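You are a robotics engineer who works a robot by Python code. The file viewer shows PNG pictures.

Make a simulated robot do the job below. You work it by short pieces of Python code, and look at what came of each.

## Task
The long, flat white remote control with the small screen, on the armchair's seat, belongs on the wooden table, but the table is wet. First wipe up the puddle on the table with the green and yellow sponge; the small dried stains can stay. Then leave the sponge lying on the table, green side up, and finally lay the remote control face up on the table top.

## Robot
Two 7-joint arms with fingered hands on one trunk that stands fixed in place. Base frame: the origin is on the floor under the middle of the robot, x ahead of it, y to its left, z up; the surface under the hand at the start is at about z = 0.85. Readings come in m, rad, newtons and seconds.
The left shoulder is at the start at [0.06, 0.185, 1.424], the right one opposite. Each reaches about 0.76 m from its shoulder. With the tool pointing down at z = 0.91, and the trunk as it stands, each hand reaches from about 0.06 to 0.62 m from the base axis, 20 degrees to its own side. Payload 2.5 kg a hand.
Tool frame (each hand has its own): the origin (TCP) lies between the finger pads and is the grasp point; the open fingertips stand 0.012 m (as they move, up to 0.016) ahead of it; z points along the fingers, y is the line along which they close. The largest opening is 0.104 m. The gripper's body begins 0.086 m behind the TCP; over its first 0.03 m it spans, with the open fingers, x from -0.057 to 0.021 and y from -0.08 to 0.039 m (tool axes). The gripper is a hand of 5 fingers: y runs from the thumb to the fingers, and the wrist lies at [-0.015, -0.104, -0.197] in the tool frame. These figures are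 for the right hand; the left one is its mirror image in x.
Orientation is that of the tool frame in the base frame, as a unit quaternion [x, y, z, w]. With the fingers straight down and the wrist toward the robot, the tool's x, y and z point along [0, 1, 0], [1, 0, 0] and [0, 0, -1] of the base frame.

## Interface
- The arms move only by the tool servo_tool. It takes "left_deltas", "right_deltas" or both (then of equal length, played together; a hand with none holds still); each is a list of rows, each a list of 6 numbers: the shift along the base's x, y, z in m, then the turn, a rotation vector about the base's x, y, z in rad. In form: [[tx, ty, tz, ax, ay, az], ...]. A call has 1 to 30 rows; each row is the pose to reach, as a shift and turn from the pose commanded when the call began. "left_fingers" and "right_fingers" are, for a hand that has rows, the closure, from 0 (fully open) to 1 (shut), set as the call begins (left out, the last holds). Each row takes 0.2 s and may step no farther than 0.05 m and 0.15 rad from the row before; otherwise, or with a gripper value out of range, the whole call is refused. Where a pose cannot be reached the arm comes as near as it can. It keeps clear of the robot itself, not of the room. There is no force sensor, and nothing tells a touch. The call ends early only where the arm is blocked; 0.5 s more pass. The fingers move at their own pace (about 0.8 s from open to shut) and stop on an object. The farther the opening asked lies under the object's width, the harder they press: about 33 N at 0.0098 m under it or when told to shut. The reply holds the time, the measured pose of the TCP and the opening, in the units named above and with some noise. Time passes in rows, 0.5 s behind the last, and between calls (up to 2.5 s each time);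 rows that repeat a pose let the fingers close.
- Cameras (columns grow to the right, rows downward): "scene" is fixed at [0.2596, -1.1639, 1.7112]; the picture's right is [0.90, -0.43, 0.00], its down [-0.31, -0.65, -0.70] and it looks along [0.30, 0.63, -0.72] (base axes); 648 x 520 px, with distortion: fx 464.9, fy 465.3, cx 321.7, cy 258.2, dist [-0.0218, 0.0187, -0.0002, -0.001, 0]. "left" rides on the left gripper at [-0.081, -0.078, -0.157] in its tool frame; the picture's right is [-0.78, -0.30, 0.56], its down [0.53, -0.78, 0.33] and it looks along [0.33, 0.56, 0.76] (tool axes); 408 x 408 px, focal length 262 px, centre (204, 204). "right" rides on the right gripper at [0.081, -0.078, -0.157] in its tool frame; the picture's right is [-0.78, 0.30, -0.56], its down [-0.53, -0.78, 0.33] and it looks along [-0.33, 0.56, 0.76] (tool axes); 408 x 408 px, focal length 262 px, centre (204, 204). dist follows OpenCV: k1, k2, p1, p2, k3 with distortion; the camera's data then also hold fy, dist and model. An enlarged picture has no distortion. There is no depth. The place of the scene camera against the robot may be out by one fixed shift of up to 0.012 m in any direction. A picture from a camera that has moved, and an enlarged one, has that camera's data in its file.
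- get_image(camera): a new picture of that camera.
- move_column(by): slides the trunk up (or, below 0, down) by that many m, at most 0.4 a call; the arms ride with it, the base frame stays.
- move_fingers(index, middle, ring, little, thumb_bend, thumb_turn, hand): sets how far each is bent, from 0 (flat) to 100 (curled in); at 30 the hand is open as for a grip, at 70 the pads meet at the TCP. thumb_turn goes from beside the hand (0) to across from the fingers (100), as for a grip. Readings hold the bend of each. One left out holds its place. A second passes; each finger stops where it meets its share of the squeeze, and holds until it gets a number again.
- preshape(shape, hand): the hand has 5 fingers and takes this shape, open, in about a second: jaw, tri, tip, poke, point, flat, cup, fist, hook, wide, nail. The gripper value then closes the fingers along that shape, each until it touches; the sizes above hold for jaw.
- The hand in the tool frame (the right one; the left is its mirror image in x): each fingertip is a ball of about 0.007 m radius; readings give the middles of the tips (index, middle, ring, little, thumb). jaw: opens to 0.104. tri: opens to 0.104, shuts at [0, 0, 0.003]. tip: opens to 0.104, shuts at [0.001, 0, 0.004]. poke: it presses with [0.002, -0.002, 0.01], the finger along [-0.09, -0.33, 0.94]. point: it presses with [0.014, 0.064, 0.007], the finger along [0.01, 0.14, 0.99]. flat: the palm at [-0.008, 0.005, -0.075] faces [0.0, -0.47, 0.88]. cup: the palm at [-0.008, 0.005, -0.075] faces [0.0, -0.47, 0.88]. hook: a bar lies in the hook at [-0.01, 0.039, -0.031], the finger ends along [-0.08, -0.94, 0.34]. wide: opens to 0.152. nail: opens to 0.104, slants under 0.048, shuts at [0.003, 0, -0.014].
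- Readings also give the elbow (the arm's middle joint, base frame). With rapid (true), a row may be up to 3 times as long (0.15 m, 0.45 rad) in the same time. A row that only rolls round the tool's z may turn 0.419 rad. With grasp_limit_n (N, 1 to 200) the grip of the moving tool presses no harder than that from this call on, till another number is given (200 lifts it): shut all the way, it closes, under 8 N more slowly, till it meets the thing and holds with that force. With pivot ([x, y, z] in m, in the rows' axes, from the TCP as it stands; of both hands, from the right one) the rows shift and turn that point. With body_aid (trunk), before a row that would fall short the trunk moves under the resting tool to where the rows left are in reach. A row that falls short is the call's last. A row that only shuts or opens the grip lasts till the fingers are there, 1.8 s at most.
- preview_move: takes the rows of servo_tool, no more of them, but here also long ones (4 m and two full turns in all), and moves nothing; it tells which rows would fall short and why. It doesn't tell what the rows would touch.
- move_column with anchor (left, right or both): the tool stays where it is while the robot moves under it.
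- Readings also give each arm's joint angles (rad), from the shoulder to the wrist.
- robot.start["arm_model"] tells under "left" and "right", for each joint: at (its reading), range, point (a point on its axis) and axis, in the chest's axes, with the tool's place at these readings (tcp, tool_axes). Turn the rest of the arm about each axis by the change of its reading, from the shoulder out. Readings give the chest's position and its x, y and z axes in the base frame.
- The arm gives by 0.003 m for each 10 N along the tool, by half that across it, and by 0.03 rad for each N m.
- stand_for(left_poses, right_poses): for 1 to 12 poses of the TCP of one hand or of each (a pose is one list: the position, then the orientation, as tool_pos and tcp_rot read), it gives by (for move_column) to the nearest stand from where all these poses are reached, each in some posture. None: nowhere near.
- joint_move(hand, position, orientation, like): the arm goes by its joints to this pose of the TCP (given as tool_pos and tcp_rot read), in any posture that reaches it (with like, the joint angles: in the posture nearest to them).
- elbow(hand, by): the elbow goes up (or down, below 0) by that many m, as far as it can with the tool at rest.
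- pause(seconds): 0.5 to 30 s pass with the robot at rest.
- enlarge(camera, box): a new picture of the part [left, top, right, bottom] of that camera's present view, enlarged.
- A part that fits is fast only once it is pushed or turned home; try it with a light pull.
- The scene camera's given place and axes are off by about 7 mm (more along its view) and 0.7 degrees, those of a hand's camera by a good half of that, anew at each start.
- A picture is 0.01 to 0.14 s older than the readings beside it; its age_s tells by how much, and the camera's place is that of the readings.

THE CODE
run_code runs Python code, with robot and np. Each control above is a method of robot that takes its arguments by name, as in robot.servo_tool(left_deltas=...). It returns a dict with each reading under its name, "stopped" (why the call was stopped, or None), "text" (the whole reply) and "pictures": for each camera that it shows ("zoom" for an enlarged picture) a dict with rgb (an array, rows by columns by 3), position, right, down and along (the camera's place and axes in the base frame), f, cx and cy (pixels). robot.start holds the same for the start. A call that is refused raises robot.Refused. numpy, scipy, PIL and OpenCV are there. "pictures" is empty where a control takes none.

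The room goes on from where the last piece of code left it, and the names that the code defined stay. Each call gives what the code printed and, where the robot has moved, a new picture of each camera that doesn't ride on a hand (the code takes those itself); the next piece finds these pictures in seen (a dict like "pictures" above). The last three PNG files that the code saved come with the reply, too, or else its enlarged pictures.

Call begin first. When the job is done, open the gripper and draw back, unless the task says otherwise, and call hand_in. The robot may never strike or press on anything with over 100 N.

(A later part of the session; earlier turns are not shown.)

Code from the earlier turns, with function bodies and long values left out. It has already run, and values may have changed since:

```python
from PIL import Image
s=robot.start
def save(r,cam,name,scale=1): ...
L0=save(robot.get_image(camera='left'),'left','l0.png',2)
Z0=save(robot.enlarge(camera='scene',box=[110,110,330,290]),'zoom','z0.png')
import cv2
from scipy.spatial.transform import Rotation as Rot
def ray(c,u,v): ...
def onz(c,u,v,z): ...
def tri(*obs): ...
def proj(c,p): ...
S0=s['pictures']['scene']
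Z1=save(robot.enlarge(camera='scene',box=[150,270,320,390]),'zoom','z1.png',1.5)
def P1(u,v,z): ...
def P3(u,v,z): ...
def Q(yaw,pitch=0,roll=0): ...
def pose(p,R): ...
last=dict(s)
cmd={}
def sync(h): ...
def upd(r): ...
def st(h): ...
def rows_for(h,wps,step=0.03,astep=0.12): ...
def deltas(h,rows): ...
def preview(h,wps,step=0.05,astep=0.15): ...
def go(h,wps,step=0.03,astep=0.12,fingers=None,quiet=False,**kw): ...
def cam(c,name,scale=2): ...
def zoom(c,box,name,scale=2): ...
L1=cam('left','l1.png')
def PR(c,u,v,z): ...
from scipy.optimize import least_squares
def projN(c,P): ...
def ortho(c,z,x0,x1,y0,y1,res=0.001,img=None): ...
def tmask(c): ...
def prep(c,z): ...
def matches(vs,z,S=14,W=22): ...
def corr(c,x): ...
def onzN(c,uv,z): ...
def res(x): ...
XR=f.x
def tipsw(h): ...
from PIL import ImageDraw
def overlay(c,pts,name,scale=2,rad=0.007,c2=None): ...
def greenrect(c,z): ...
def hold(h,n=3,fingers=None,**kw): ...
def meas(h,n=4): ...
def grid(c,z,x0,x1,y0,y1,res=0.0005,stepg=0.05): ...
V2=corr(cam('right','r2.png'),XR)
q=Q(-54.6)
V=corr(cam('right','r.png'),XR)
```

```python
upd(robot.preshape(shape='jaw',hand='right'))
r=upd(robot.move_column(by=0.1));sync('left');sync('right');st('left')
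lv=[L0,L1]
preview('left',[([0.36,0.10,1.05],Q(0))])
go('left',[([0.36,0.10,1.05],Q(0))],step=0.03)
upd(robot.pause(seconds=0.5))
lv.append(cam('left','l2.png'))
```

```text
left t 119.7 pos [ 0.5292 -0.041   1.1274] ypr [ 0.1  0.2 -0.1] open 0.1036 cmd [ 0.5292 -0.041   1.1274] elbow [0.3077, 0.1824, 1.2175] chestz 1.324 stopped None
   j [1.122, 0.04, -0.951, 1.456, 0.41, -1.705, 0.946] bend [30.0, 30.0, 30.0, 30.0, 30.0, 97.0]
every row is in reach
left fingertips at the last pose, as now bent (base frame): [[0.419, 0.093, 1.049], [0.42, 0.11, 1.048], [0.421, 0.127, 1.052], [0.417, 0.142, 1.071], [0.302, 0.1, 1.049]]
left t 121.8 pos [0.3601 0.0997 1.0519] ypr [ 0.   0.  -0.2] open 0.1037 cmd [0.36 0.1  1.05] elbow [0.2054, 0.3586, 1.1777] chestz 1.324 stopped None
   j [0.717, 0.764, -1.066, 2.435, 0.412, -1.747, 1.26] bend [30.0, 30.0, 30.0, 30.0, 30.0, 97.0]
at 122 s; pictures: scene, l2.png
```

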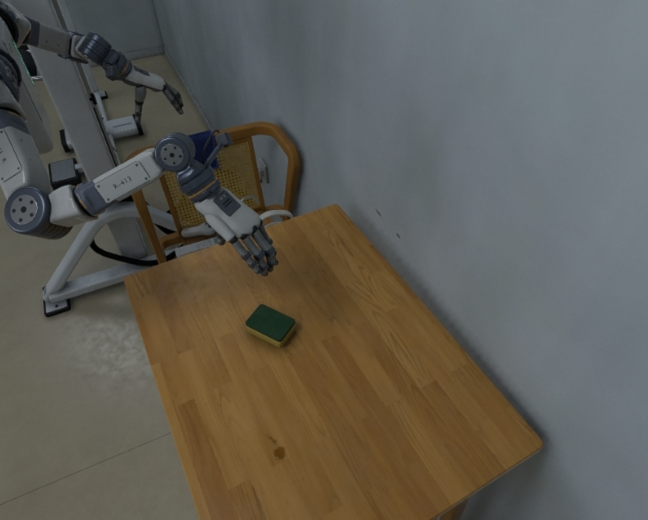

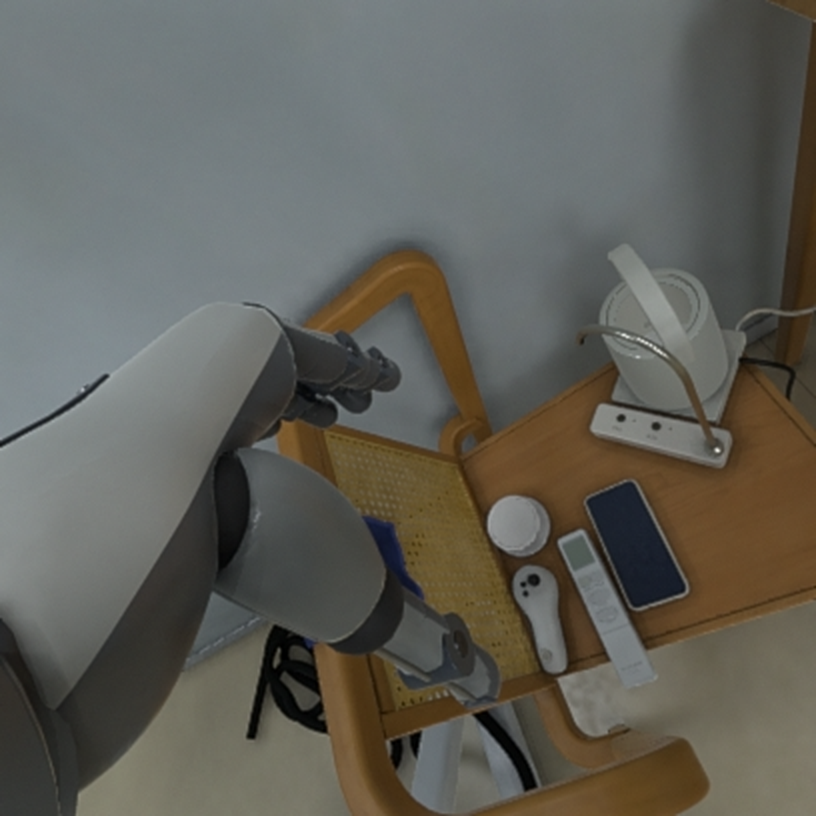

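```python
for i,(p,R) in enumerate([([0.30,0.20,1.02],Q(0,15,0)),([0.36,0.15,0.98],Q(40,10,0)),([0.30,0.05,0.98],Q(40,15,0))]):
    r=preview('left',[(p,R)])
    if 'every row is in reach' in r['text']:
        go('left',[(p,R)],quiet=True);upd(robot.pause(seconds=0.5));st('left')
        lv.append(cam('left',f'lv{i}.png',2))
```

```text
every row is in reach
left fingertips at the last pose, as now bent (base frame): [[0.356, 0.193, 1.004], [0.357, 0.21, 1.002], [0.359, 0.227, 1.006], [0.361, 0.242, 1.025], [0.243, 0.2, 1.035]]
left t 126.3 pos [0.3009 0.198  1.0203] ypr [-0.1 14.9 -0.1] open 0.1037 cmd [0.3  0.2  1.02] elbow [0.117, 0.4366, 1.249] chestz 1.324 stopped None
   j [0.529, 1.272, -0.899, 2.477, 0.792, -1.395, 1.136] bend [30.0, 30.0, 30.0, 30.0, 30.0, 97.0]
every row is in reach
left fingertips at the last pose, as now bent (base frame): [[0.408, 0.181, 0.969], [0.397, 0.195, 0.967], [0.388, 0.209, 0.971], [0.378, 0.221, 0.99], [0.316, 0.112, 0.989]]
left t 129.0 pos [0.3609 0.1481 0.982 ] ypr [39.9  9.9  0.1] open 0.1037 cmd [0.36 0.15 0.98] elbow [0.1884, 0.346, 1.1528] chestz 1.3253 stopped None
   j [0.578, 0.705, -1.019, 2.182, 0.398, -1.909, 1.742] bend [30.0, 30.0, 30.0, 30.0, 30.0, 97.0]
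every row is in reach
left fingertips at the last pose, as now bent (base frame): [[0.347, 0.08, 0.964], [0.336, 0.094, 0.962], [0.327, 0.108, 0.966], [0.319, 0.121, 0.985], [0.256, 0.013, 0.995]]
left t 131.4 pos [0.2998 0.0499 0.9806] ypr [39.9 14.9  0. ] open 0.1037 cmd [0.3  0.05 0.98] elbow [0.2507, 0.2889, 1.1626] chestz 1.324 stopped None
   j [0.859, 0.463, -1.443, 2.196, 0.623, -2.011, 2.227] bend [30.0, 30.0, 30.0, 30.0, 30.0, 97.0]
at 131 s; pictures: scene, lv0.png, lv1.png, lv2.png
```

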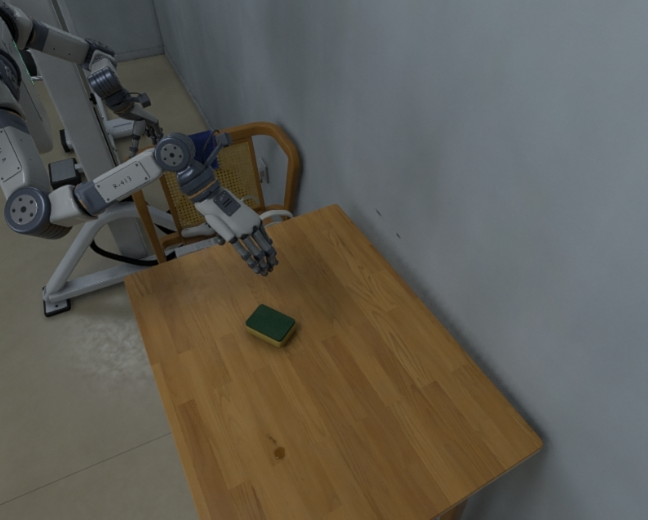

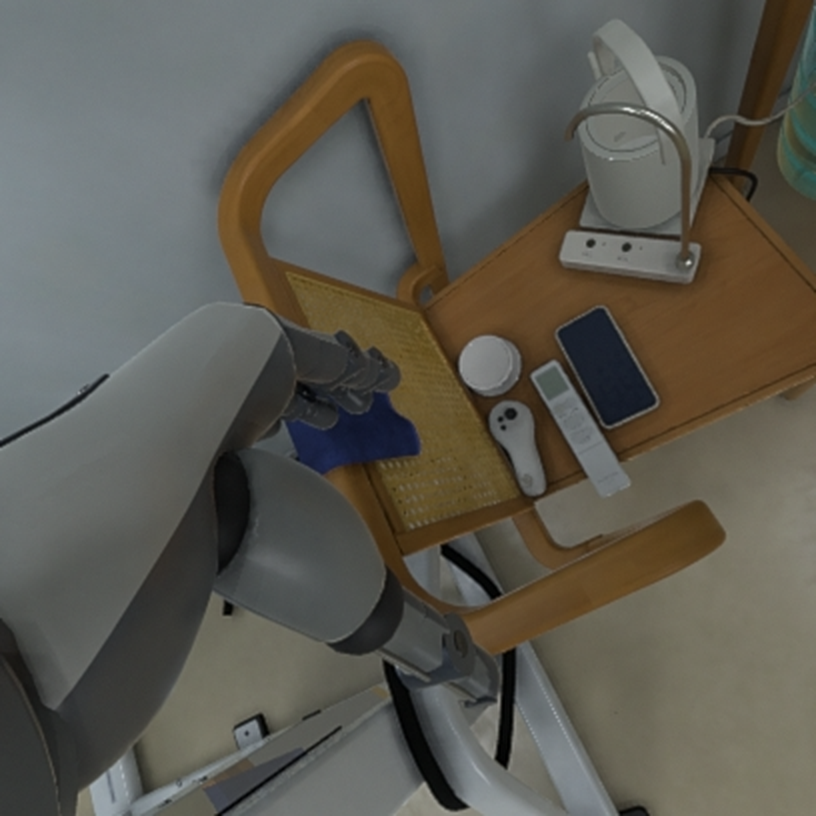

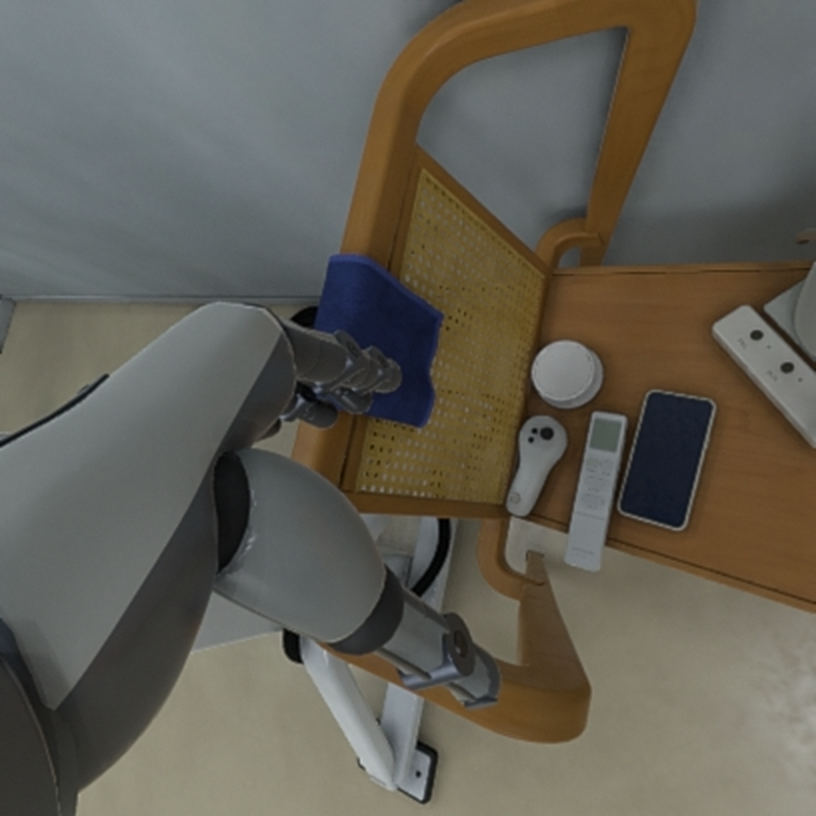

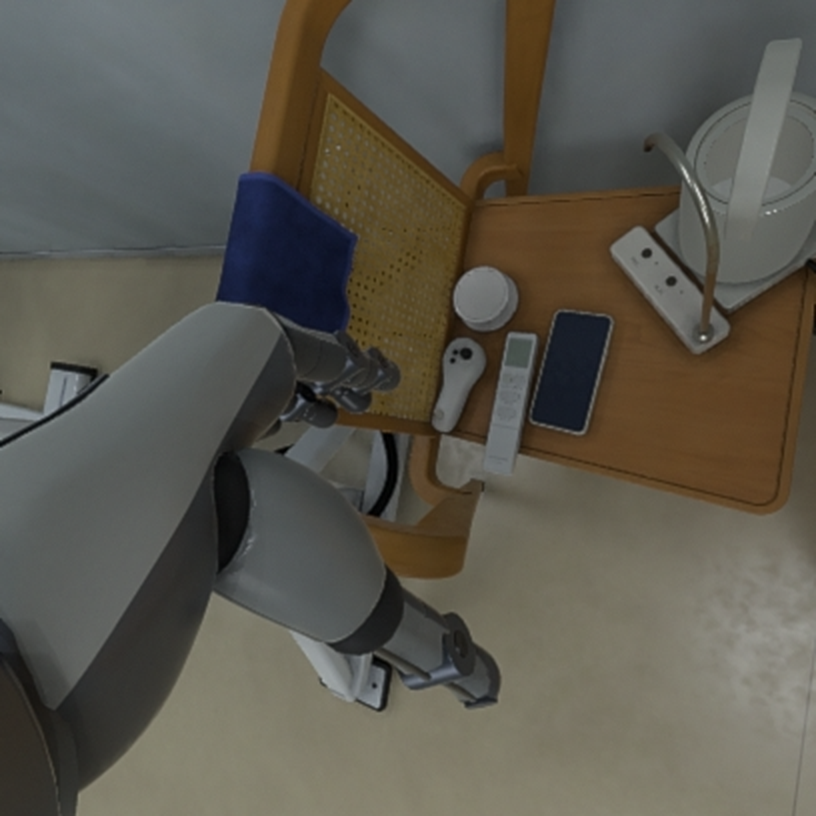

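```python
sift=cv2.SIFT_create(contrastThreshold=0.015)
def feats(c):
    g=cv2.cvtColor(cv2.resize(c['rgb'],None,fx=2,fy=2,interpolation=cv2.INTER_CUBIC),cv2.COLOR_RGB2GRAY)
    m=np.full(g.shape,255,np.uint8)
    cv2.fillPoly(m,[np.array([(0,420),(200,290),(280,290),(410,350),(410,430),(320,450),(400,560),(515,660),(505,720),(390,700),(220,620),(100,816),(0,816)])],0)
    k,d=sift.detectAndCompute(g,m)
    return np.array([(np.array(q.pt)+0.25)/2 for q in k]),d
def raysN(c,uv):
    d=np.outer((uv[:,0]-c['cx'])/c['f'],c['right'])+np.outer((uv[:,1]-c['cy'])/c['f'],c['down'])+c['along']
    return d/np.linalg.norm(d,axis=1)[:,None]
def epi(ci,cj,a,b):
    da,db=raysN(ci,a),raysN(cj,b);t=cj['position']-ci['position'];t=t/np.linalg.norm(t)
    na=np.cross(t,da);nb=np.cross(t,db)
    return (na*db).sum(1)/np.sqrt((na**2).sum(1)+(nb**2).sum(1))*ci['f']
def pairs(vs):
    F=[feats(c) for c in vs];G={}
    bf=cv2.BFMatcher()
    for i in range(len(vs)):
        for j in range(i+1,len(vs)):
            mm=[m for m,n in bf.knnMatch(F[i][1],F[j][1],k=2) if m.distance<0.7*n.distance]
            if not mm: continue
            a=F[i][0][[m.queryIdx for m in mm]];b=F[j][0][[m.trainIdx for m in mm]]
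            ok=np.abs(epi(vs[i],vs[j],a,b))<5
            if ok.sum()>3:G[i,j]=(a[ok],b[ok])
    return G
GL=pairs(lv);print({k:len(v[0]) for k,v in GL.items()})
zt=zoom('left',[130,140,260,370],'zt.png',2)
tipobs=np.array([(383,375),(354,397),(319,411)])/2
tw=tipsw('left')
def resL(x,wt=1):
    vs=[corr(c,x) for c in lv]
    o=[epi(vs[i],vs[j],a,b)/0.7/np.sqrt(max(1,len(a)/5)) for (i,j),(a,b) in GL.items()]
    o.append(((projN(vs[-1],tw[:3])[0]-tipobs)/2.0).ravel()*wt)
    o.append(x[:3]/0.007);o.append(x[3:6]/np.array([0.004,0.004,0.008]))
    return np.concatenate(o)
for wt in (0,1):
    f=least_squares(resL,np.zeros(6),loss='soft_l1',x_scale=0.003,args=(wt,));print(f.x,np.sqrt(np.mean(resL(np.zeros(6),wt)**2)),np.sqrt(np.mean(f.fun**2)),np.sqrt(np.diag(np.linalg.inv(f.jac.T@f.jac))))
XL=f.x
overlay(lv[-1],tw,'o.png',2,c2=corr(lv[-1],XL))
```

```text
{(0, 1): 74, (0, 2): 48, (0, 3): 22, (0, 4): 32, (0, 5): 34, (1, 2): 37, (1, 3): 15, (1, 4): 22, (1, 5): 37, (2, 3): 68, (2, 4): 61, (2, 5): 65, (3, 4): 66, (3, 5): 50, (4, 5): 110}
[0.0008 0.0007 0.002  0.0012 0.0017 0.0038] 0.5152683509891303 0.49290047195346764 [0.0032 0.0036 0.002  0.0031 0.0027 0.0032]
[0.0015 0.0012 0.0015 0.0012 0.0027 0.0039] 0.5281813637211178 0.49286224517570926 [0.0027 0.0033 0.0014 0.0014 0.0013 0.0027]
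at 133 s; pictures: zt.png, o.png
```

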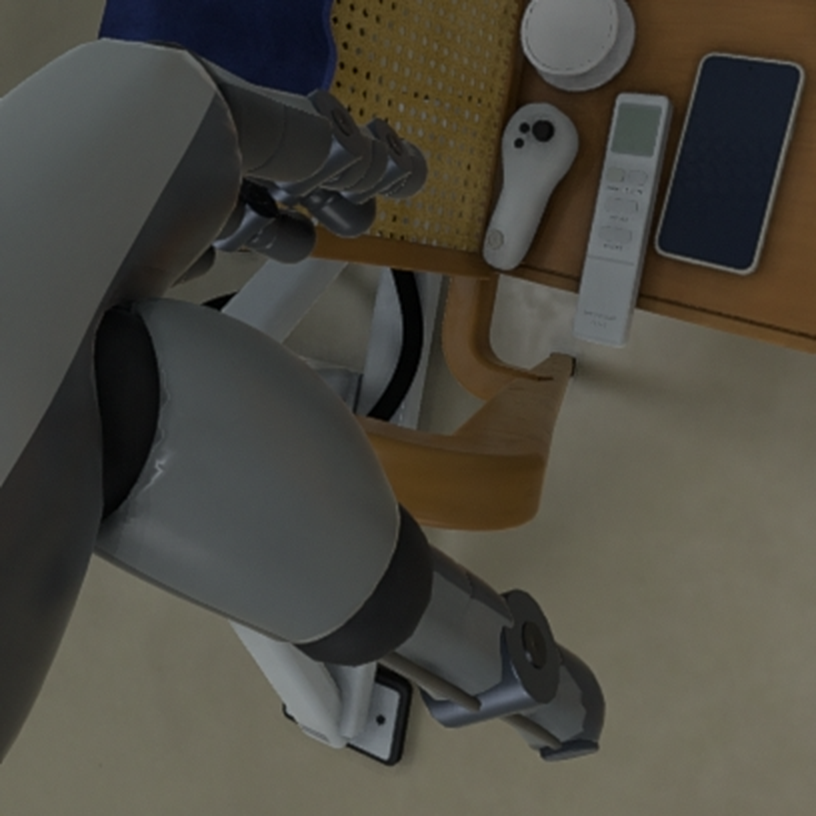

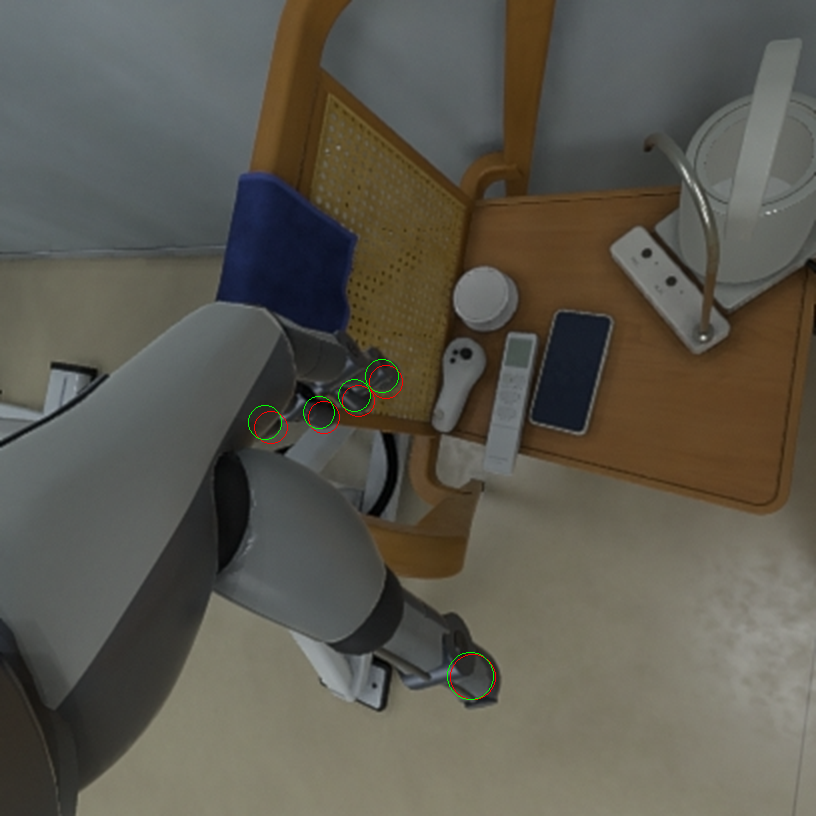

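```python
LC=[corr(c,XL) for c in lv]
def T(name,**k):
    p,e=tri(*[(LC[int(n[1:])],q[0]/2,q[1]/2) for n,q in k.items()]);print(name,p,e);return p
T('knob1',v0=(622,584),v1=(585,572),v2=(621,418),v3=(591,243),v4=(756,335),v5=(647,254))
T('stick',v0=(545,731),v1=(489,752),v2=(533,580),v3=(510,413),v4=(546,433),v5=(466,353))
T('screen',v0=(585,706),v1=(539,722),v2=(576,551),v3=(551,383),v4=(605,436),v5=(518,353))
T('rem end L',v2=(627,688),v3=(602,498),v4=(565,562),v5=(484,470))
T('rem end R',v2=(658,679),v3=(632,485),v4=(599,571),v5=(512,475))
T('rem top L',v1=(516,702),v2=(557,539),v3=(530,374),v4=(593,410),v5=(508,332))
T('rem top R',v1=(545,693),v2=(584,528),v3=(556,359),v4=(628,415),v5=(538,334))
T('phone nearL',v1=(593,803),v2=(632,612),v3=(605,430),v4=(617,513),v5=(529,422))
T('seat corner',v0=(476,592),v1=(418,584),v2=(461,459),v3=(423,310),v4=(551,271),v5=(473,204))
T('back corner near low',v2=(557,678),v3=(535,503),v4=(510,517),v5=(440,434))
T('back cane near top',v2=(388,739),v3=(402,554),v4=(356,512))
T('tap tip',v0=(588,567),v1=(525,545),v2=(581,342),v3=(569,136),v5=(648,147))
T('tap base',v0=(705,628),v1=(684,626),v2=(718,449),v3=(688,262),v5=(704,336))
T('arm outer front',v2=(709,790),v3=(725,540),v4=(584,730),v5=(462,571))
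T('arm inner front',v2=(686,738),v3=(701,500),v4=(590,686),v5=(466,540))
T('foot',v4=(418,774),v5=(374,686))
T('arm joint',v2=(625,730),v3=(603,535),v4=(527,582),v5=(468,494))
for z in (0.47,):
    Image.fromarray(np.hstack([grid(LC[4],z,0.2,0.7,-0.2,0.42,0.0007),grid(LC[5],z,0.2,0.7,-0.2,0.42,0.0007)])).save('g.png')
```

```text
knob1 [0.5973 0.0408 0.458 ] [0.0013, 0.0015, 0.0006, 0.0006, 0.0005, 0.0019]
stick [0.452  0.2586 0.4631] [0.0015, 0.0009, 0.0004, 0.0006, 0.0003, 0.0007]
screen [0.4634 0.1898 0.4388] [0.0021, 0.0011, 0.003, 0.0005, 0.0018, 0.002]
rem end L [0.2922 0.2152 0.432 ] [0.001, 0.001, 0.0001, 0.0012]
rem end R [0.2905 0.1748 0.4261] [0.0011, 0.001, 0.0015, 0.0011]
rem top L [0.4922 0.2086 0.4408] [0.0004, 0.0015, 0.0006, 0.0014, 0.002]
rem top R [0.4903 0.166  0.4391] [0.0007, 0.0011, 0.0007, 0.002, 0.0006]
phone nearL [0.368  0.1627 0.4354] [0.0015, 0.0002, 0.0013, 0.0011, 0.0016]
seat corner [0.7009 0.3072 0.4138] [0.003, 0.0041, 0.0024, 0.0022, 0.001, 0.003]
back corner near low [0.3322 0.3052 0.4062] [0.002, 0.0004, 0.002, 0.001]
back cane near top [0.3211 0.3646 0.7248] [0.0074, 0.0054, 0.0124]
tap tip [0.593  0.0253 0.7005] [0.0008, 0.0016, 0.0014, 0.0008, 0.0009]
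tap base [ 0.4965 -0.0347  0.4585] [0.003, 0.0026, 0.0026, 0.0018, 0.0018]
arm outer front [0.2161 0.1186 0.7259] [0.0017, 0.0012, 0.0014, 0.0018]
arm inner front [0.2471 0.1162 0.7337] [0.001, 0.0002, 0.0007, 0.0018]
foot [-0.2823  0.5491  0.0062] [0.0012, 0.0012]
arm joint [0.2512 0.2488 0.4128] [0.0033, 0.0051, 0.0158, 0.0077]
at 133 s; pictures: g.png
```

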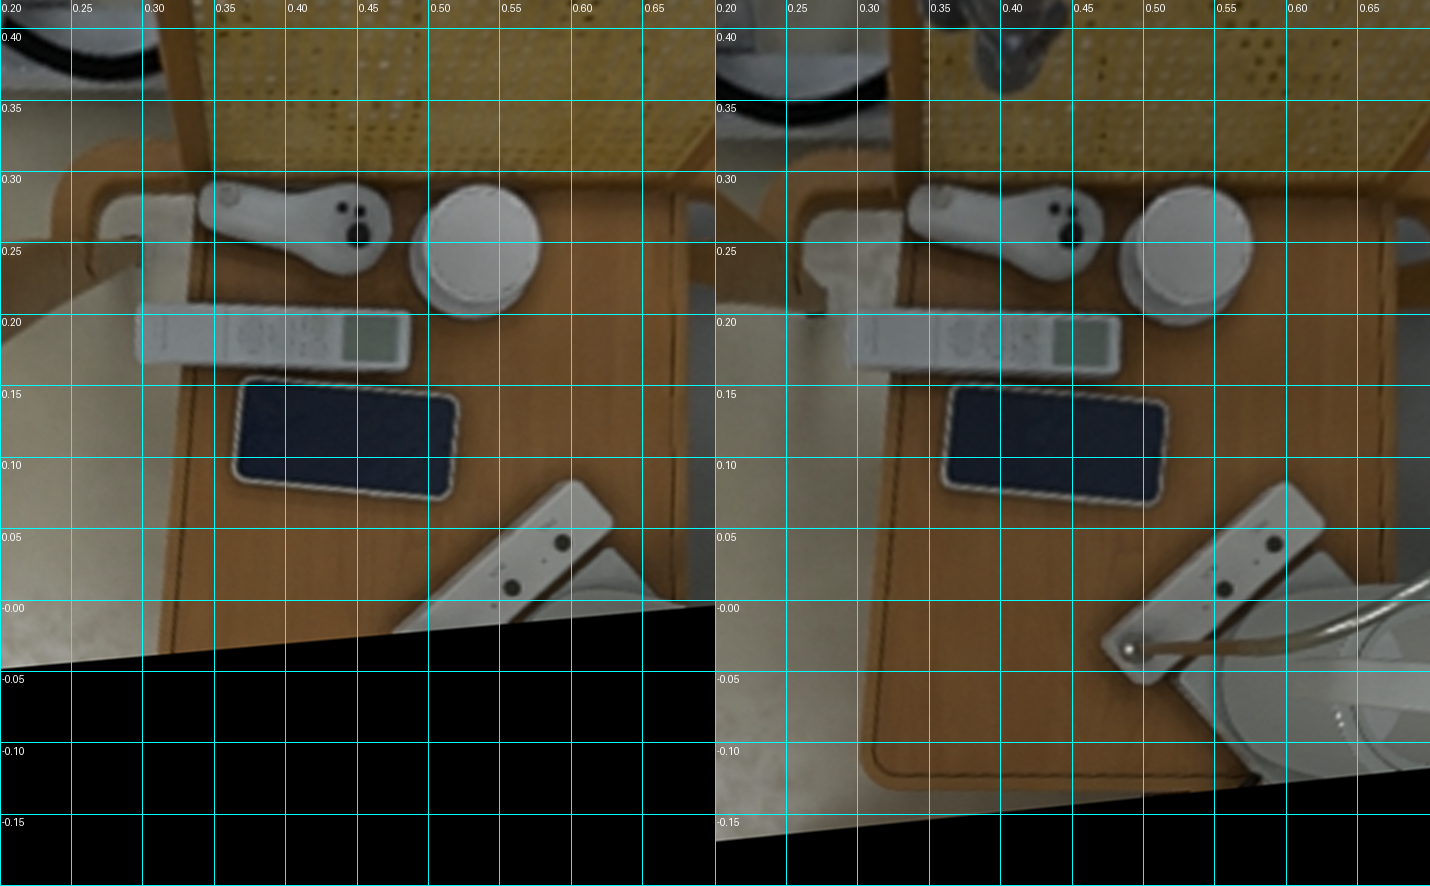

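```python
tw1=T('towel bot',v0=(420,697),v1=(328,712),v4=(443,315),v5=(357,237))
tw2=T('towel top',v0=(333,712),v1=(197,737),v4=(331,256),v5=(240,175))
obs=[(Z1,(875/1.5,234/1.5),(0.5147,-0.5402,0.848)),(Z1,(446/1.5,378/1.5),(0.3337,-0.5317,0.848)),(S0,(279.5,453.5),(0.333,-0.842,0.848)),
(Z0,(296,331),(0.452,0.2586,0.4631)),(Z0,(339,361),(0.4922,0.2086,0.4408)),(Z0,(194,401),(0.2922,0.2152,0.432)),(Z0,(436,270),(0.593,0.0253,0.7005)),(Z0,(321,168),tw1)]
def resS(x):
    o=[(projN(corr(c,x),np.array(P))[0]-uv)/c['f']*np.linalg.norm(np.array(P)-c['position'])/0.002 for c,uv,P in obs]
    return np.concatenate(o+[x[:3]/0.012,x[3:]/0.015])
f=least_squares(resS,np.zeros(6),loss='soft_l1',x_scale=0.003);print(f.x,f.fun.round(1));XS=f.x
Z0c=corr(Z0,XS);S0c=corr(S0,XS)
print('table corners',[onz(S0c,*q,0.848) for q in [(124,279),(336,204),(543,443)]])
def polyov(c,lines,scale=2):
    im=Image.fromarray(c['rgb']).resize((int(c['rgb'].shape[1]*scale),int(c['rgb'].shape[0]*scale)),Image.LANCZOS);d=ImageDraw.Draw(im)
    for pts,rad in lines:
        pts=np.array(pts,float);P=np.concatenate([np.linspace(a,b,6) for a,b in zip(pts[:-1],pts[1:])])
        uv,z=projN(c,P)
        for (u,v),zz in zip(uv*scale,z):
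            if zz<0.02: continue
            r=c['f']*rad/zz*scale;d.ellipse([u-r,v-r,u+r,v+r],outline='lime')
    return im
ARM=[(0.265,0.25,0.42),(0.235,0.145,0.70),(0.232,0.145,0.735),(0.235,0.20,0.755),(0.245,0.33,0.785),(0.30,0.375,0.795),(0.72,0.365,0.795)]
def showarm():
    ims=[polyov(c,[(ARM,0.025)],1.5) for c in (LC[2],LC[3],LC[4],LC[5])]
    Image.fromarray(np.vstack([np.hstack(ims[:2]),np.hstack(ims[2:])])).save('a.png')
    polyov(Z0c,[(ARM,0.025)],1.5).save('b.png')
showarm()
```

```text
towel bot [0.5434 0.3368 0.6587] [0.0017, 0.0012, 0.0013, 0.0007]
towel top [0.5502 0.3851 0.7968] [0.0039, 0.0016, 0.0009, 0.0018]
[-0.0101 -0.0003 -0.0057  0.0031  0.0019 -0.0063] [ 0.3  0.4  0.4 -0.6 -0.3  0.2  0.5  0.7 -0.8 -2.3 -0.1  1.4 -0.9 -0.5
  0.8 -0.1 -0.8 -0.  -0.5  0.2  0.1 -0.4]
table corners [array([ 0.1448, -0.2827,  0.848 ]), array([ 0.7472, -0.2483,  0.848 ]), array([ 0.7879, -1.0367,  0.848 ])]
at 133 s; pictures: a.png, b.png
```

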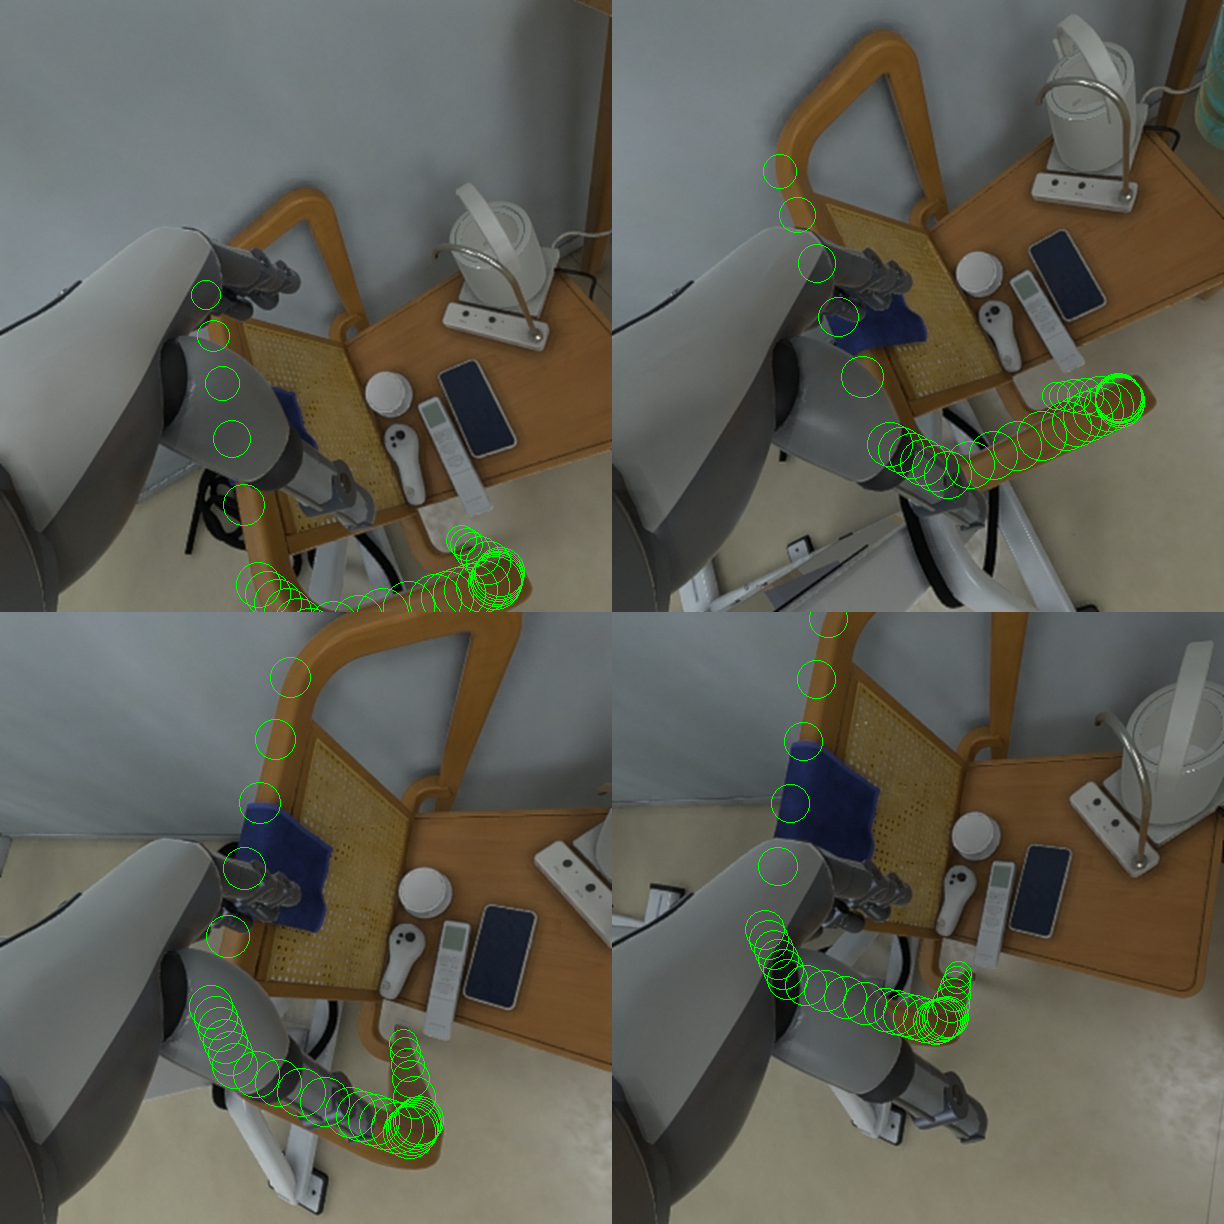

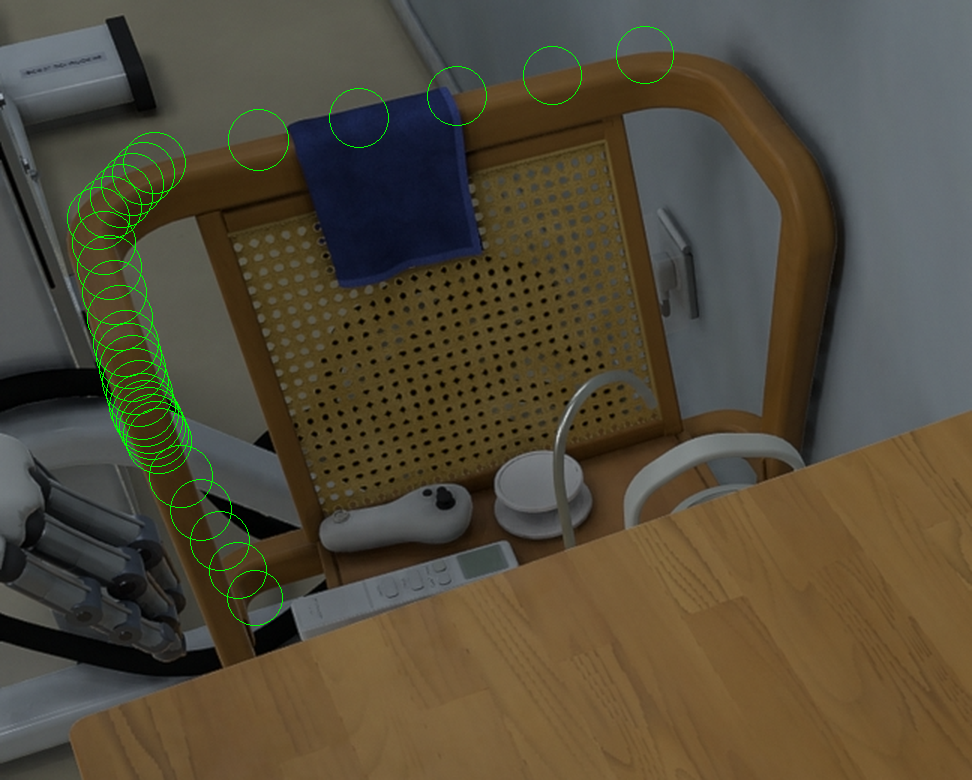

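```python
ARM=[(0.24,0.33,0.05),(0.24,0.235,0.41),(0.233,0.14,0.70),(0.232,0.138,0.73),(0.233,0.20,0.75),(0.24,0.33,0.77),(0.30,0.375,0.78),(0.72,0.365,0.78)]
AM=s['arm_model']
def fk(h,qj,chz):
    m=AM[h];Rr=np.eye(3);t=np.zeros(3);pts=[]
    for i in range(7):
        p=np.array(m['point'][i]);a=np.array(m['axis'][i]);a=a/np.linalg.norm(a)
        pts.append(Rr@p+t)
        Ri=Rot.from_rotvec(a*(qj[i]-m['at'][i])).as_matrix()
        t=t+Rr@(p-Ri@p);Rr=Rr@Ri
    c=np.array([0,0,chz])
    return np.array(pts)+c,Rr@np.array(m['tcp'])+t+c,Rot.from_matrix(Rr@np.array(m['tool_axes']).T)
P,tcp,Rr=fk('right',last['right_joint angles'],last['chest position'][2]);print(P,tcp,last['right_tool_pos'],last['right_elbow'],(Rr*Q(0).inv()).as_euler('ZYX',degrees=True))
for yaw,pitch,roll in [(88,0,0),(88,0,-8),(88,0,8),(88,-8,0)]:
    R=Q(yaw,pitch,roll)
    print(yaw,pitch,roll,R.apply([-0.015,-0.104,-0.197])+[0.352,0.193,0.432],robot.stand_for(right_poses=[pose([0.352,0.193,0.432],R),pose([0.352,0.193,0.48],R)])['text'],robot.stand_for(left_poses=[pose([0.352,0.193,0.432],R)])['text'])
print(onz(LC[5],300,407,0),onz(LC[5],407,407,0),onz(LC[5],407,250,0))
```

```text
[[ 0.06   -0.1262  1.324 ]
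 [ 0.06   -0.185   1.324 ]
 [ 0.0624 -0.2543  1.2821]
 [ 0.0862 -0.4196  1.1914]
 [ 0.1637 -0.4488  1.2128]
 [ 0.3255 -0.4738  1.2796]
 [ 0.3447 -0.5007  1.2356]] [ 0.3983 -0.5494  1.0821] [0.3978, -0.5502, 1.0816] [0.0864, -0.4197, 1.1901] [-54.4879   0.1705   0.1436]
88 0 0 [0.3634 0.0885 0.629 ] by: -0.6 by: -0.4
88 0 -8 [0.3358 0.0895 0.6292] by: -0.6 by: -0.4
88 0 8 [0.3906 0.0876 0.625 ] by: -0.7 by: -0.5
88 -8 0 [0.3624 0.0622 0.6126] by: -0.6 by: -0.5
[-0.3346  0.0265  0.    ] [-0.1827 -0.2896  0.    ] [ 0.3275 -0.237   0.    ]
at 136 s; pictures: scene
```

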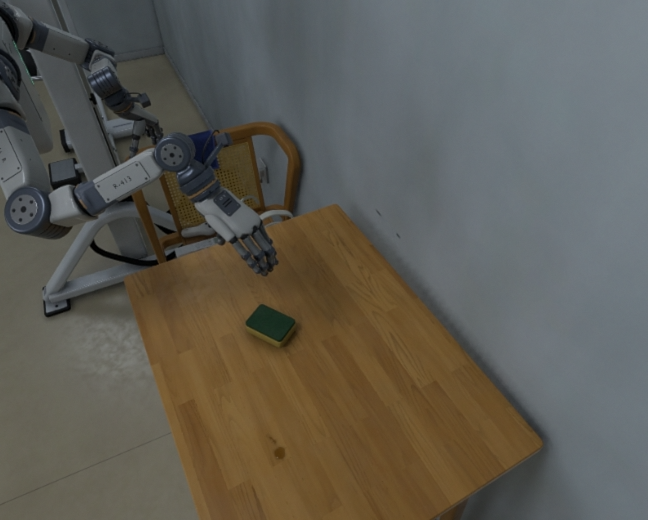

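```python
def ik(h,p,R,chz,q0,w=0.0):
    rg=np.array(AM[h]['range']);lo,hi=rg[:,0]+0.02,rg[:,1]-0.02
    def rs(q):
        _,t,Rr=fk(h,q,chz);return np.r_[(t-p),(Rr*R.inv()).as_rotvec()*0.2,(q-q0)*0.0005]
    f=least_squares(rs,np.clip(q0,lo+1e-4,hi-1e-4),bounds=(lo,hi),max_nfev=60)
    return f.x,np.linalg.norm(f.fun[:6])
def seg(a,b,n=12): return np.linspace(a,b,n)
def poly(pts,n=15): pts=np.array(pts,float);return np.concatenate([seg(a,b,n) for a,b in zip(pts[:-1],pts[1:])])
OB={'armrest':(poly(ARM),0.025),'tap':(poly([(0.4965,-0.035,0.45),(0.4965,-0.035,0.68),(0.52,-0.02,0.735),(0.57,0.01,0.74),(0.593,0.025,0.70)]),0.008),
    'kettle':(poly([(0.62,-0.06,0.5),(0.62,-0.06,0.68)]),0.09),
    'back':(np.array([(x,0.305+(z-0.41)*0.17,z) for x in np.arange(0.33,0.7,0.02) for z in np.arange(0.42,0.78,0.02)]),0.008)}
def dtable(P):
    # table slab x .145...79, y<-.283+.057(x-.145), z .80...85 and its corner leg
    dx=np.maximum(0.145-P[:,0],0);dy=np.maximum(P[:,1]-(-0.283+0.057*(np.maximum(P[:,0],.145)-0.145)),0);dz=np.maximum(P[:,2]-0.85,0)
    return np.sqrt(dx**2+dy**2+dz**2)
def body(h,qj,chz):
    P,t,R=fk(h,qj,chz);sx=1 if h=='right' else -1
    W=lambda v:t+R.apply(np.array(v)*[sx,1,1])
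    return {'upper':(seg(P[1],P[3]),0.052),'fore':(seg(P[3],P[5]),0.045),'hand':(seg(P[5],W([-0.017,0.0,-0.07])),0.045),
            'cam':(seg(W([0.081,-0.078,-0.157]),W([0.03,-0.07,-0.15]),4),0.022)}
def clear(h,qj,chz,n=3):
    out=[]
    for bn,(B,rb) in body(h,qj,chz).items():
        for on,(O,ro) in OB.items():
            out.append((round(float(np.linalg.norm(B[:,None]-O[None],axis=2).min()-rb-ro),3),bn,on))
        out.append((round(float(dtable(B).min()-rb),3),bn,'table'))
    return sorted(out)[:n]
rng=np.random.default_rng(0)
pg=np.array([0.352,0.193,0.432]);Rg=Q(88)
for h in ('right','left'):
  for chz in (1.04,1.0,0.96,0.93,0.90,0.86,0.80):
    sols=[]
    for k in range(14):
        q0=np.array([rng.uniform(0,1.6),rng.uniform(-0.3,1.2),rng.uniform(-2,2),rng.uniform(0.3,1.5),rng.uniform(-1.5,1.5),rng.uniform(-1.5,0.5),rng.uniform(-2.5,2.5)])
        qj,e=ik(h,pg,Rg,chz,q0)
        if e<0.002: sols.append((clear(h,qj,chz,2),qj.round(2),fk(h,qj,chz)[0][3].round(3)))
    sols.sort(key=lambda x:-x[0][0][0])
    print(h,chz,len(sols))
    for x in sols[:2]:print('   ',x)
```

```text
right 1.04 0
right 1.0 0
right 0.96 9
    ([(0.018, 'cam', 'armrest'), (0.062, 'hand', 'armrest')], array([ 0.57, -0.38, -0.87,  0.46,  0.89, -0.72, -1.15]), array([ 0.204, -0.071,  0.761]))
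    ([(0.018, 'cam', 'armrest'), (0.062, 'hand', 'armrest')], array([ 0.82, -0.33, -1.86,  0.46, -1.23,  0.48,  2.06]), array([ 0.238, -0.079,  0.785]))
right 0.93 13
    ([(0.018, 'cam', 'armrest'), (0.062, 'hand', 'armrest')], array([ 0.8 , -0.2 , -1.61,  0.76,  1.38, -0.59, -0.73]), array([ 0.248, -0.113,  0.749]))
    ([(0.018, 'cam', 'armrest'), (0.062, 'hand', 'armrest')], array([ 0.76, -0.2 , -1.49,  0.76,  1.27, -0.64, -0.75]), array([ 0.24 , -0.113,  0.741]))
right 0.9 10
    ([(0.018, 'cam', 'armrest'), (0.062, 'hand', 'armrest')], array([ 0.38, -0.36, -0.61,  0.95,  0.48, -1.07, -1.  ]), array([ 0.168, -0.078,  0.676]))
    ([(0.018, 'cam', 'armrest'), (0.062, 'hand', 'armrest')], array([ 0.43, -0.3 , -0.74,  0.95,  0.59, -1.03, -0.92]), array([ 0.18 , -0.091,  0.676]))
right 0.86 11
    ([(0.018, 'cam', 'armrest'), (0.062, 'hand', 'armrest')], array([ 0.47, -0.24, -0.83,  1.13,  0.63, -1.13, -0.77]), array([ 0.189, -0.106,  0.636]))
    ([(0.018, 'cam', 'armrest'), (0.059, 'upper', 'table')], array([ 0.96, -0.07, -1.63,  1.13,  1.24, -0.7 , -0.37]), array([ 0.278, -0.147,  0.705]))
right 0.8 13
    ([(0.018, 'cam', 'armrest'), (0.062, 'hand', 'armrest')], array([ 0.62, -0.15, -0.98,  1.33,  0.75, -1.23, -0.53]), array([ 0.222, -0.127,  0.591]))
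    ([(0.018, 'cam', 'armrest'), (0.062, 'hand', 'armrest')], array([ 0.38, -0.38, -0.61,  1.33,  0.4 , -1.41, -0.83]), array([ 0.166, -0.074,  0.577]))
left 1.04 10
    ([(-0.014, 'fore', 'armrest'), (0.021, 'upper', 'armrest')], array([ 0.82,  0.13, -2.21,  0.81, -2.16,  1.19, -0.31]), array([0.25 , 0.204, 0.848]))
    ([(-0.022, 'fore', 'armrest'), (0.028, 'hand', 'armrest')], array([ 0.22, -0.38,  0.44,  0.81,  1.82,  1.04, -1.2 ]), array([0.133, 0.092, 0.796]))
left 1.0 13
    ([(-0.016, 'fore', 'armrest'), (0.028, 'hand', 'armrest')], array([ 0.09, -0.38,  0.24,  1.12, -1.13, -1.2 ,  1.78]), array([0.103, 0.089, 0.75 ]))
    ([(-0.016, 'fore', 'armrest'), (0.028, 'hand', 'armrest')], array([ 0.09, -0.38,  0.24,  1.12, -1.13, -1.2 ,  1.78]), array([0.103, 0.089, 0.75 ]))
left 0.96 13
    ([(0.009, 'fore', 'armrest'), (0.025, 'upper', 'armrest')], array([ 1.15,  0.25, -2.36,  1.34, -2.04,  1.3 , -0.1 ]), array([0.296, 0.239, 0.839]))
    ([(-0.008, 'fore', 'armrest'), (0.028, 'hand', 'armrest')], array([ 0.02, -0.38,  0.14,  1.34,  2.08,  1.34, -1.48]), array([0.085, 0.087, 0.709]))
left 0.93 9
    ([(0.023, 'fore', 'armrest'), (0.028, 'hand', 'armrest')], array([ 1.34,  0.18, -2.55,  1.48, -1.88,  1.21, -0.01]), array([0.316, 0.223, 0.852]))
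    ([(0.018, 'fore', 'armrest'), (0.028, 'hand', 'armrest')], array([ 1.29,  0.24, -2.45,  1.48, -1.95,  1.28, -0.04]), array([0.311, 0.237, 0.843]))
left 0.9 13
    ([(0.009, 'upper', 'armrest'), (0.015, 'fore', 'armrest')], array([ 1.34,  0.33, -2.37,  1.61, -1.98,  1.39, -0.04]), array([0.31 , 0.259, 0.826]))
    ([(-0.0, 'fore', 'armrest'), (0.028, 'hand', 'armrest')], array([-0.03, -0.38,  0.03,  1.61, -1.02, -1.52,  1.51]), array([0.073, 0.085, 0.649]))
left 0.86 11
    ([(0.018, 'upper', 'armrest'), (0.027, 'fore', 'armrest')], array([ 1.57,  0.23, -2.55,  1.75, -1.8 ,  1.26,  0.02]), array([0.325, 0.237, 0.844]))
    ([(0.005, 'fore', 'armrest'), (0.028, 'hand', 'armrest')], array([-0.03, -0.38, -0.02,  1.75, -1.03, -1.64,  1.42]), array([0.073, 0.084, 0.609]))
left 0.8 11
    ([(0.012, 'fore', 'armrest'), (0.028, 'hand', 'armrest')], array([ 0.02, -0.38, -0.09,  1.92,  2.07,  1.82, -1.87]), array([0.085, 0.083, 0.55 ]))
    ([(0.012, 'fore', 'armrest'), (0.028, 'hand', 'armrest')], array([ 0.02, -0.38, -0.09,  1.92, -1.07, -1.82,  1.27]), array([0.085, 0.083, 0.55 ]))
at 136 s; pictures: none, as the robot has not moved
```

```python
def cl(h): print('   clear',h,clear(h,last[h+'_joint angles'],last['chest position'][2]))
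wp=[([0.42,0.22,1.05],Q(0,10,0)),([0.50,0.28,1.15],Q(-20,10,0))]
r=preview('left',wp)
if 'every row is in reach' in r['text']:
    go('left',wp,step=0.03);cl('left')
    V=cam('left','l.png')
wp=[([0.37,-0.30,1.02],Q(10)),([0.36,-0.10,0.92],Q(60)),([0.36,-0.02,0.85],Q(80))]
preview('right',wp);
```

```text
every row is in reach
left fingertips at the last pose, as now bent (base frame): [[0.552, 0.254, 1.139], [0.558, 0.27, 1.137], [0.566, 0.286, 1.141], [0.571, 0.299, 1.161], [0.446, 0.3, 1.159]]
left t 141.2 pos [0.5008 0.2787 1.1504] ypr [-19.9   9.7   0.2] open 0.1037 cmd [0.5  0.28 1.15] elbow [0.2034, 0.414, 1.3123] chestz 1.323 stopped None
   j [1.447, 1.08, -1.255, 1.562, 1.452, -1.304, 0.12] bend [30.0, 30.0, 30.0, 30.0, 30.0, 97.0]
   clear left [(0.377, 'hand', 'armrest'), (0.413, 'hand', 'back'), (0.464, 'upper', 'armrest')]
every row is in reach
right fingertips at the last pose, as now bent (base frame): [[0.363, 0.039, 0.849], [0.38, 0.036, 0.848], [0.397, 0.033, 0.852], [0.411, 0.029, 0.871], [0.349, -0.078, 0.85]]
at 142 s; pictures: scene, l.png
```

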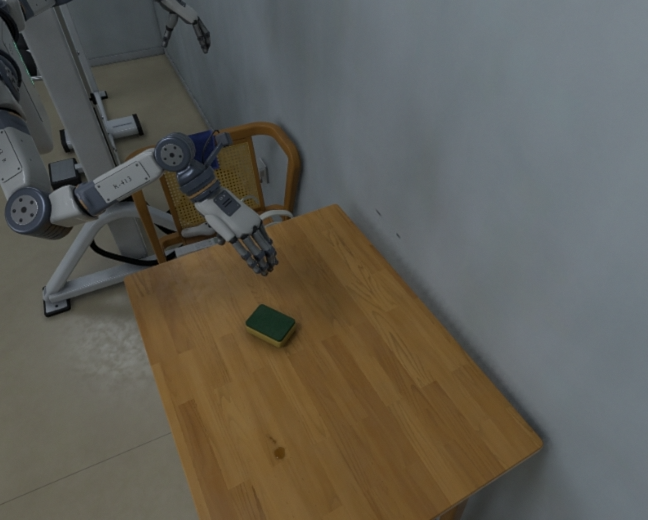

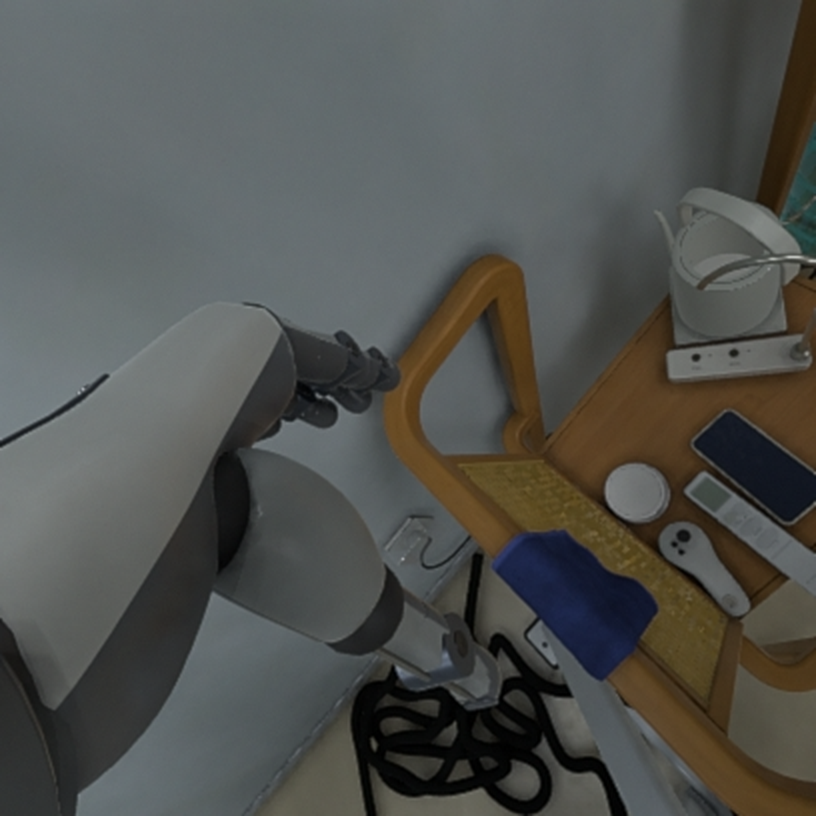

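```python
go('right',wp[:1],step=0.035);cl('right')
go('right',wp[1:2],step=0.03);cl('right')
go('right',wp[2:],step=0.03);cl('right')
upd(robot.pause(seconds=0.5))
rv=[cam('right','r.png')]
V=cam('left','l.png')
```

```text
right t 146.2 pos [ 0.3692 -0.2989  1.0224] ypr [10.1 -0.3 -0. ] open 0.097 cmd [ 0.37 -0.3   1.02] elbow [0.0202, -0.3944, 1.1561] chestz 1.3233 stopped None
   j [-0.333, 0.859, 0.309, 2.203, 0.871, -1.215, 0.131] bend [30.0, 30.0, 30.0, 31.0, 34.0, 97.0]
   clear right [(0.197, 'hand', 'table'), (0.277, 'upper', 'table'), (0.281, 'fore', 'table')]
right t 148.3 pos [ 0.3609 -0.0997  0.9222] ypr [59.9  0.1 -0.1] open 0.097 cmd [ 0.36 -0.1   0.92] elbow [0.1036, -0.3397, 1.1046] chestz 1.3233 stopped None
   j [0.11, 0.646, -0.503, 1.946, 0.901, -1.1, -0.476] bend [30.0, 30.0, 30.0, 31.0, 34.0, 97.0]
   clear right [(0.169, 'hand', 'table'), (0.207, 'upper', 'table'), (0.212, 'fore', 'table')]
right t 149.6 pos [ 0.3591 -0.0202  0.8525] ypr [79.9  0.   0.1] open 0.097 cmd [ 0.36 -0.02  0.85] elbow [0.146, -0.2799, 1.0845] chestz 1.3233 stopped None
   j [0.293, 0.4, -0.75, 1.539, 0.974, -1.042, -0.88] bend [30.0, 30.0, 30.0, 31.0, 34.0, 97.0]
   clear right [(0.182, 'hand', 'tap'), (0.182, 'upper', 'table'), (0.183, 'fore', 'table')]
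at 151 s; pictures: scene, r.png, l.png
```

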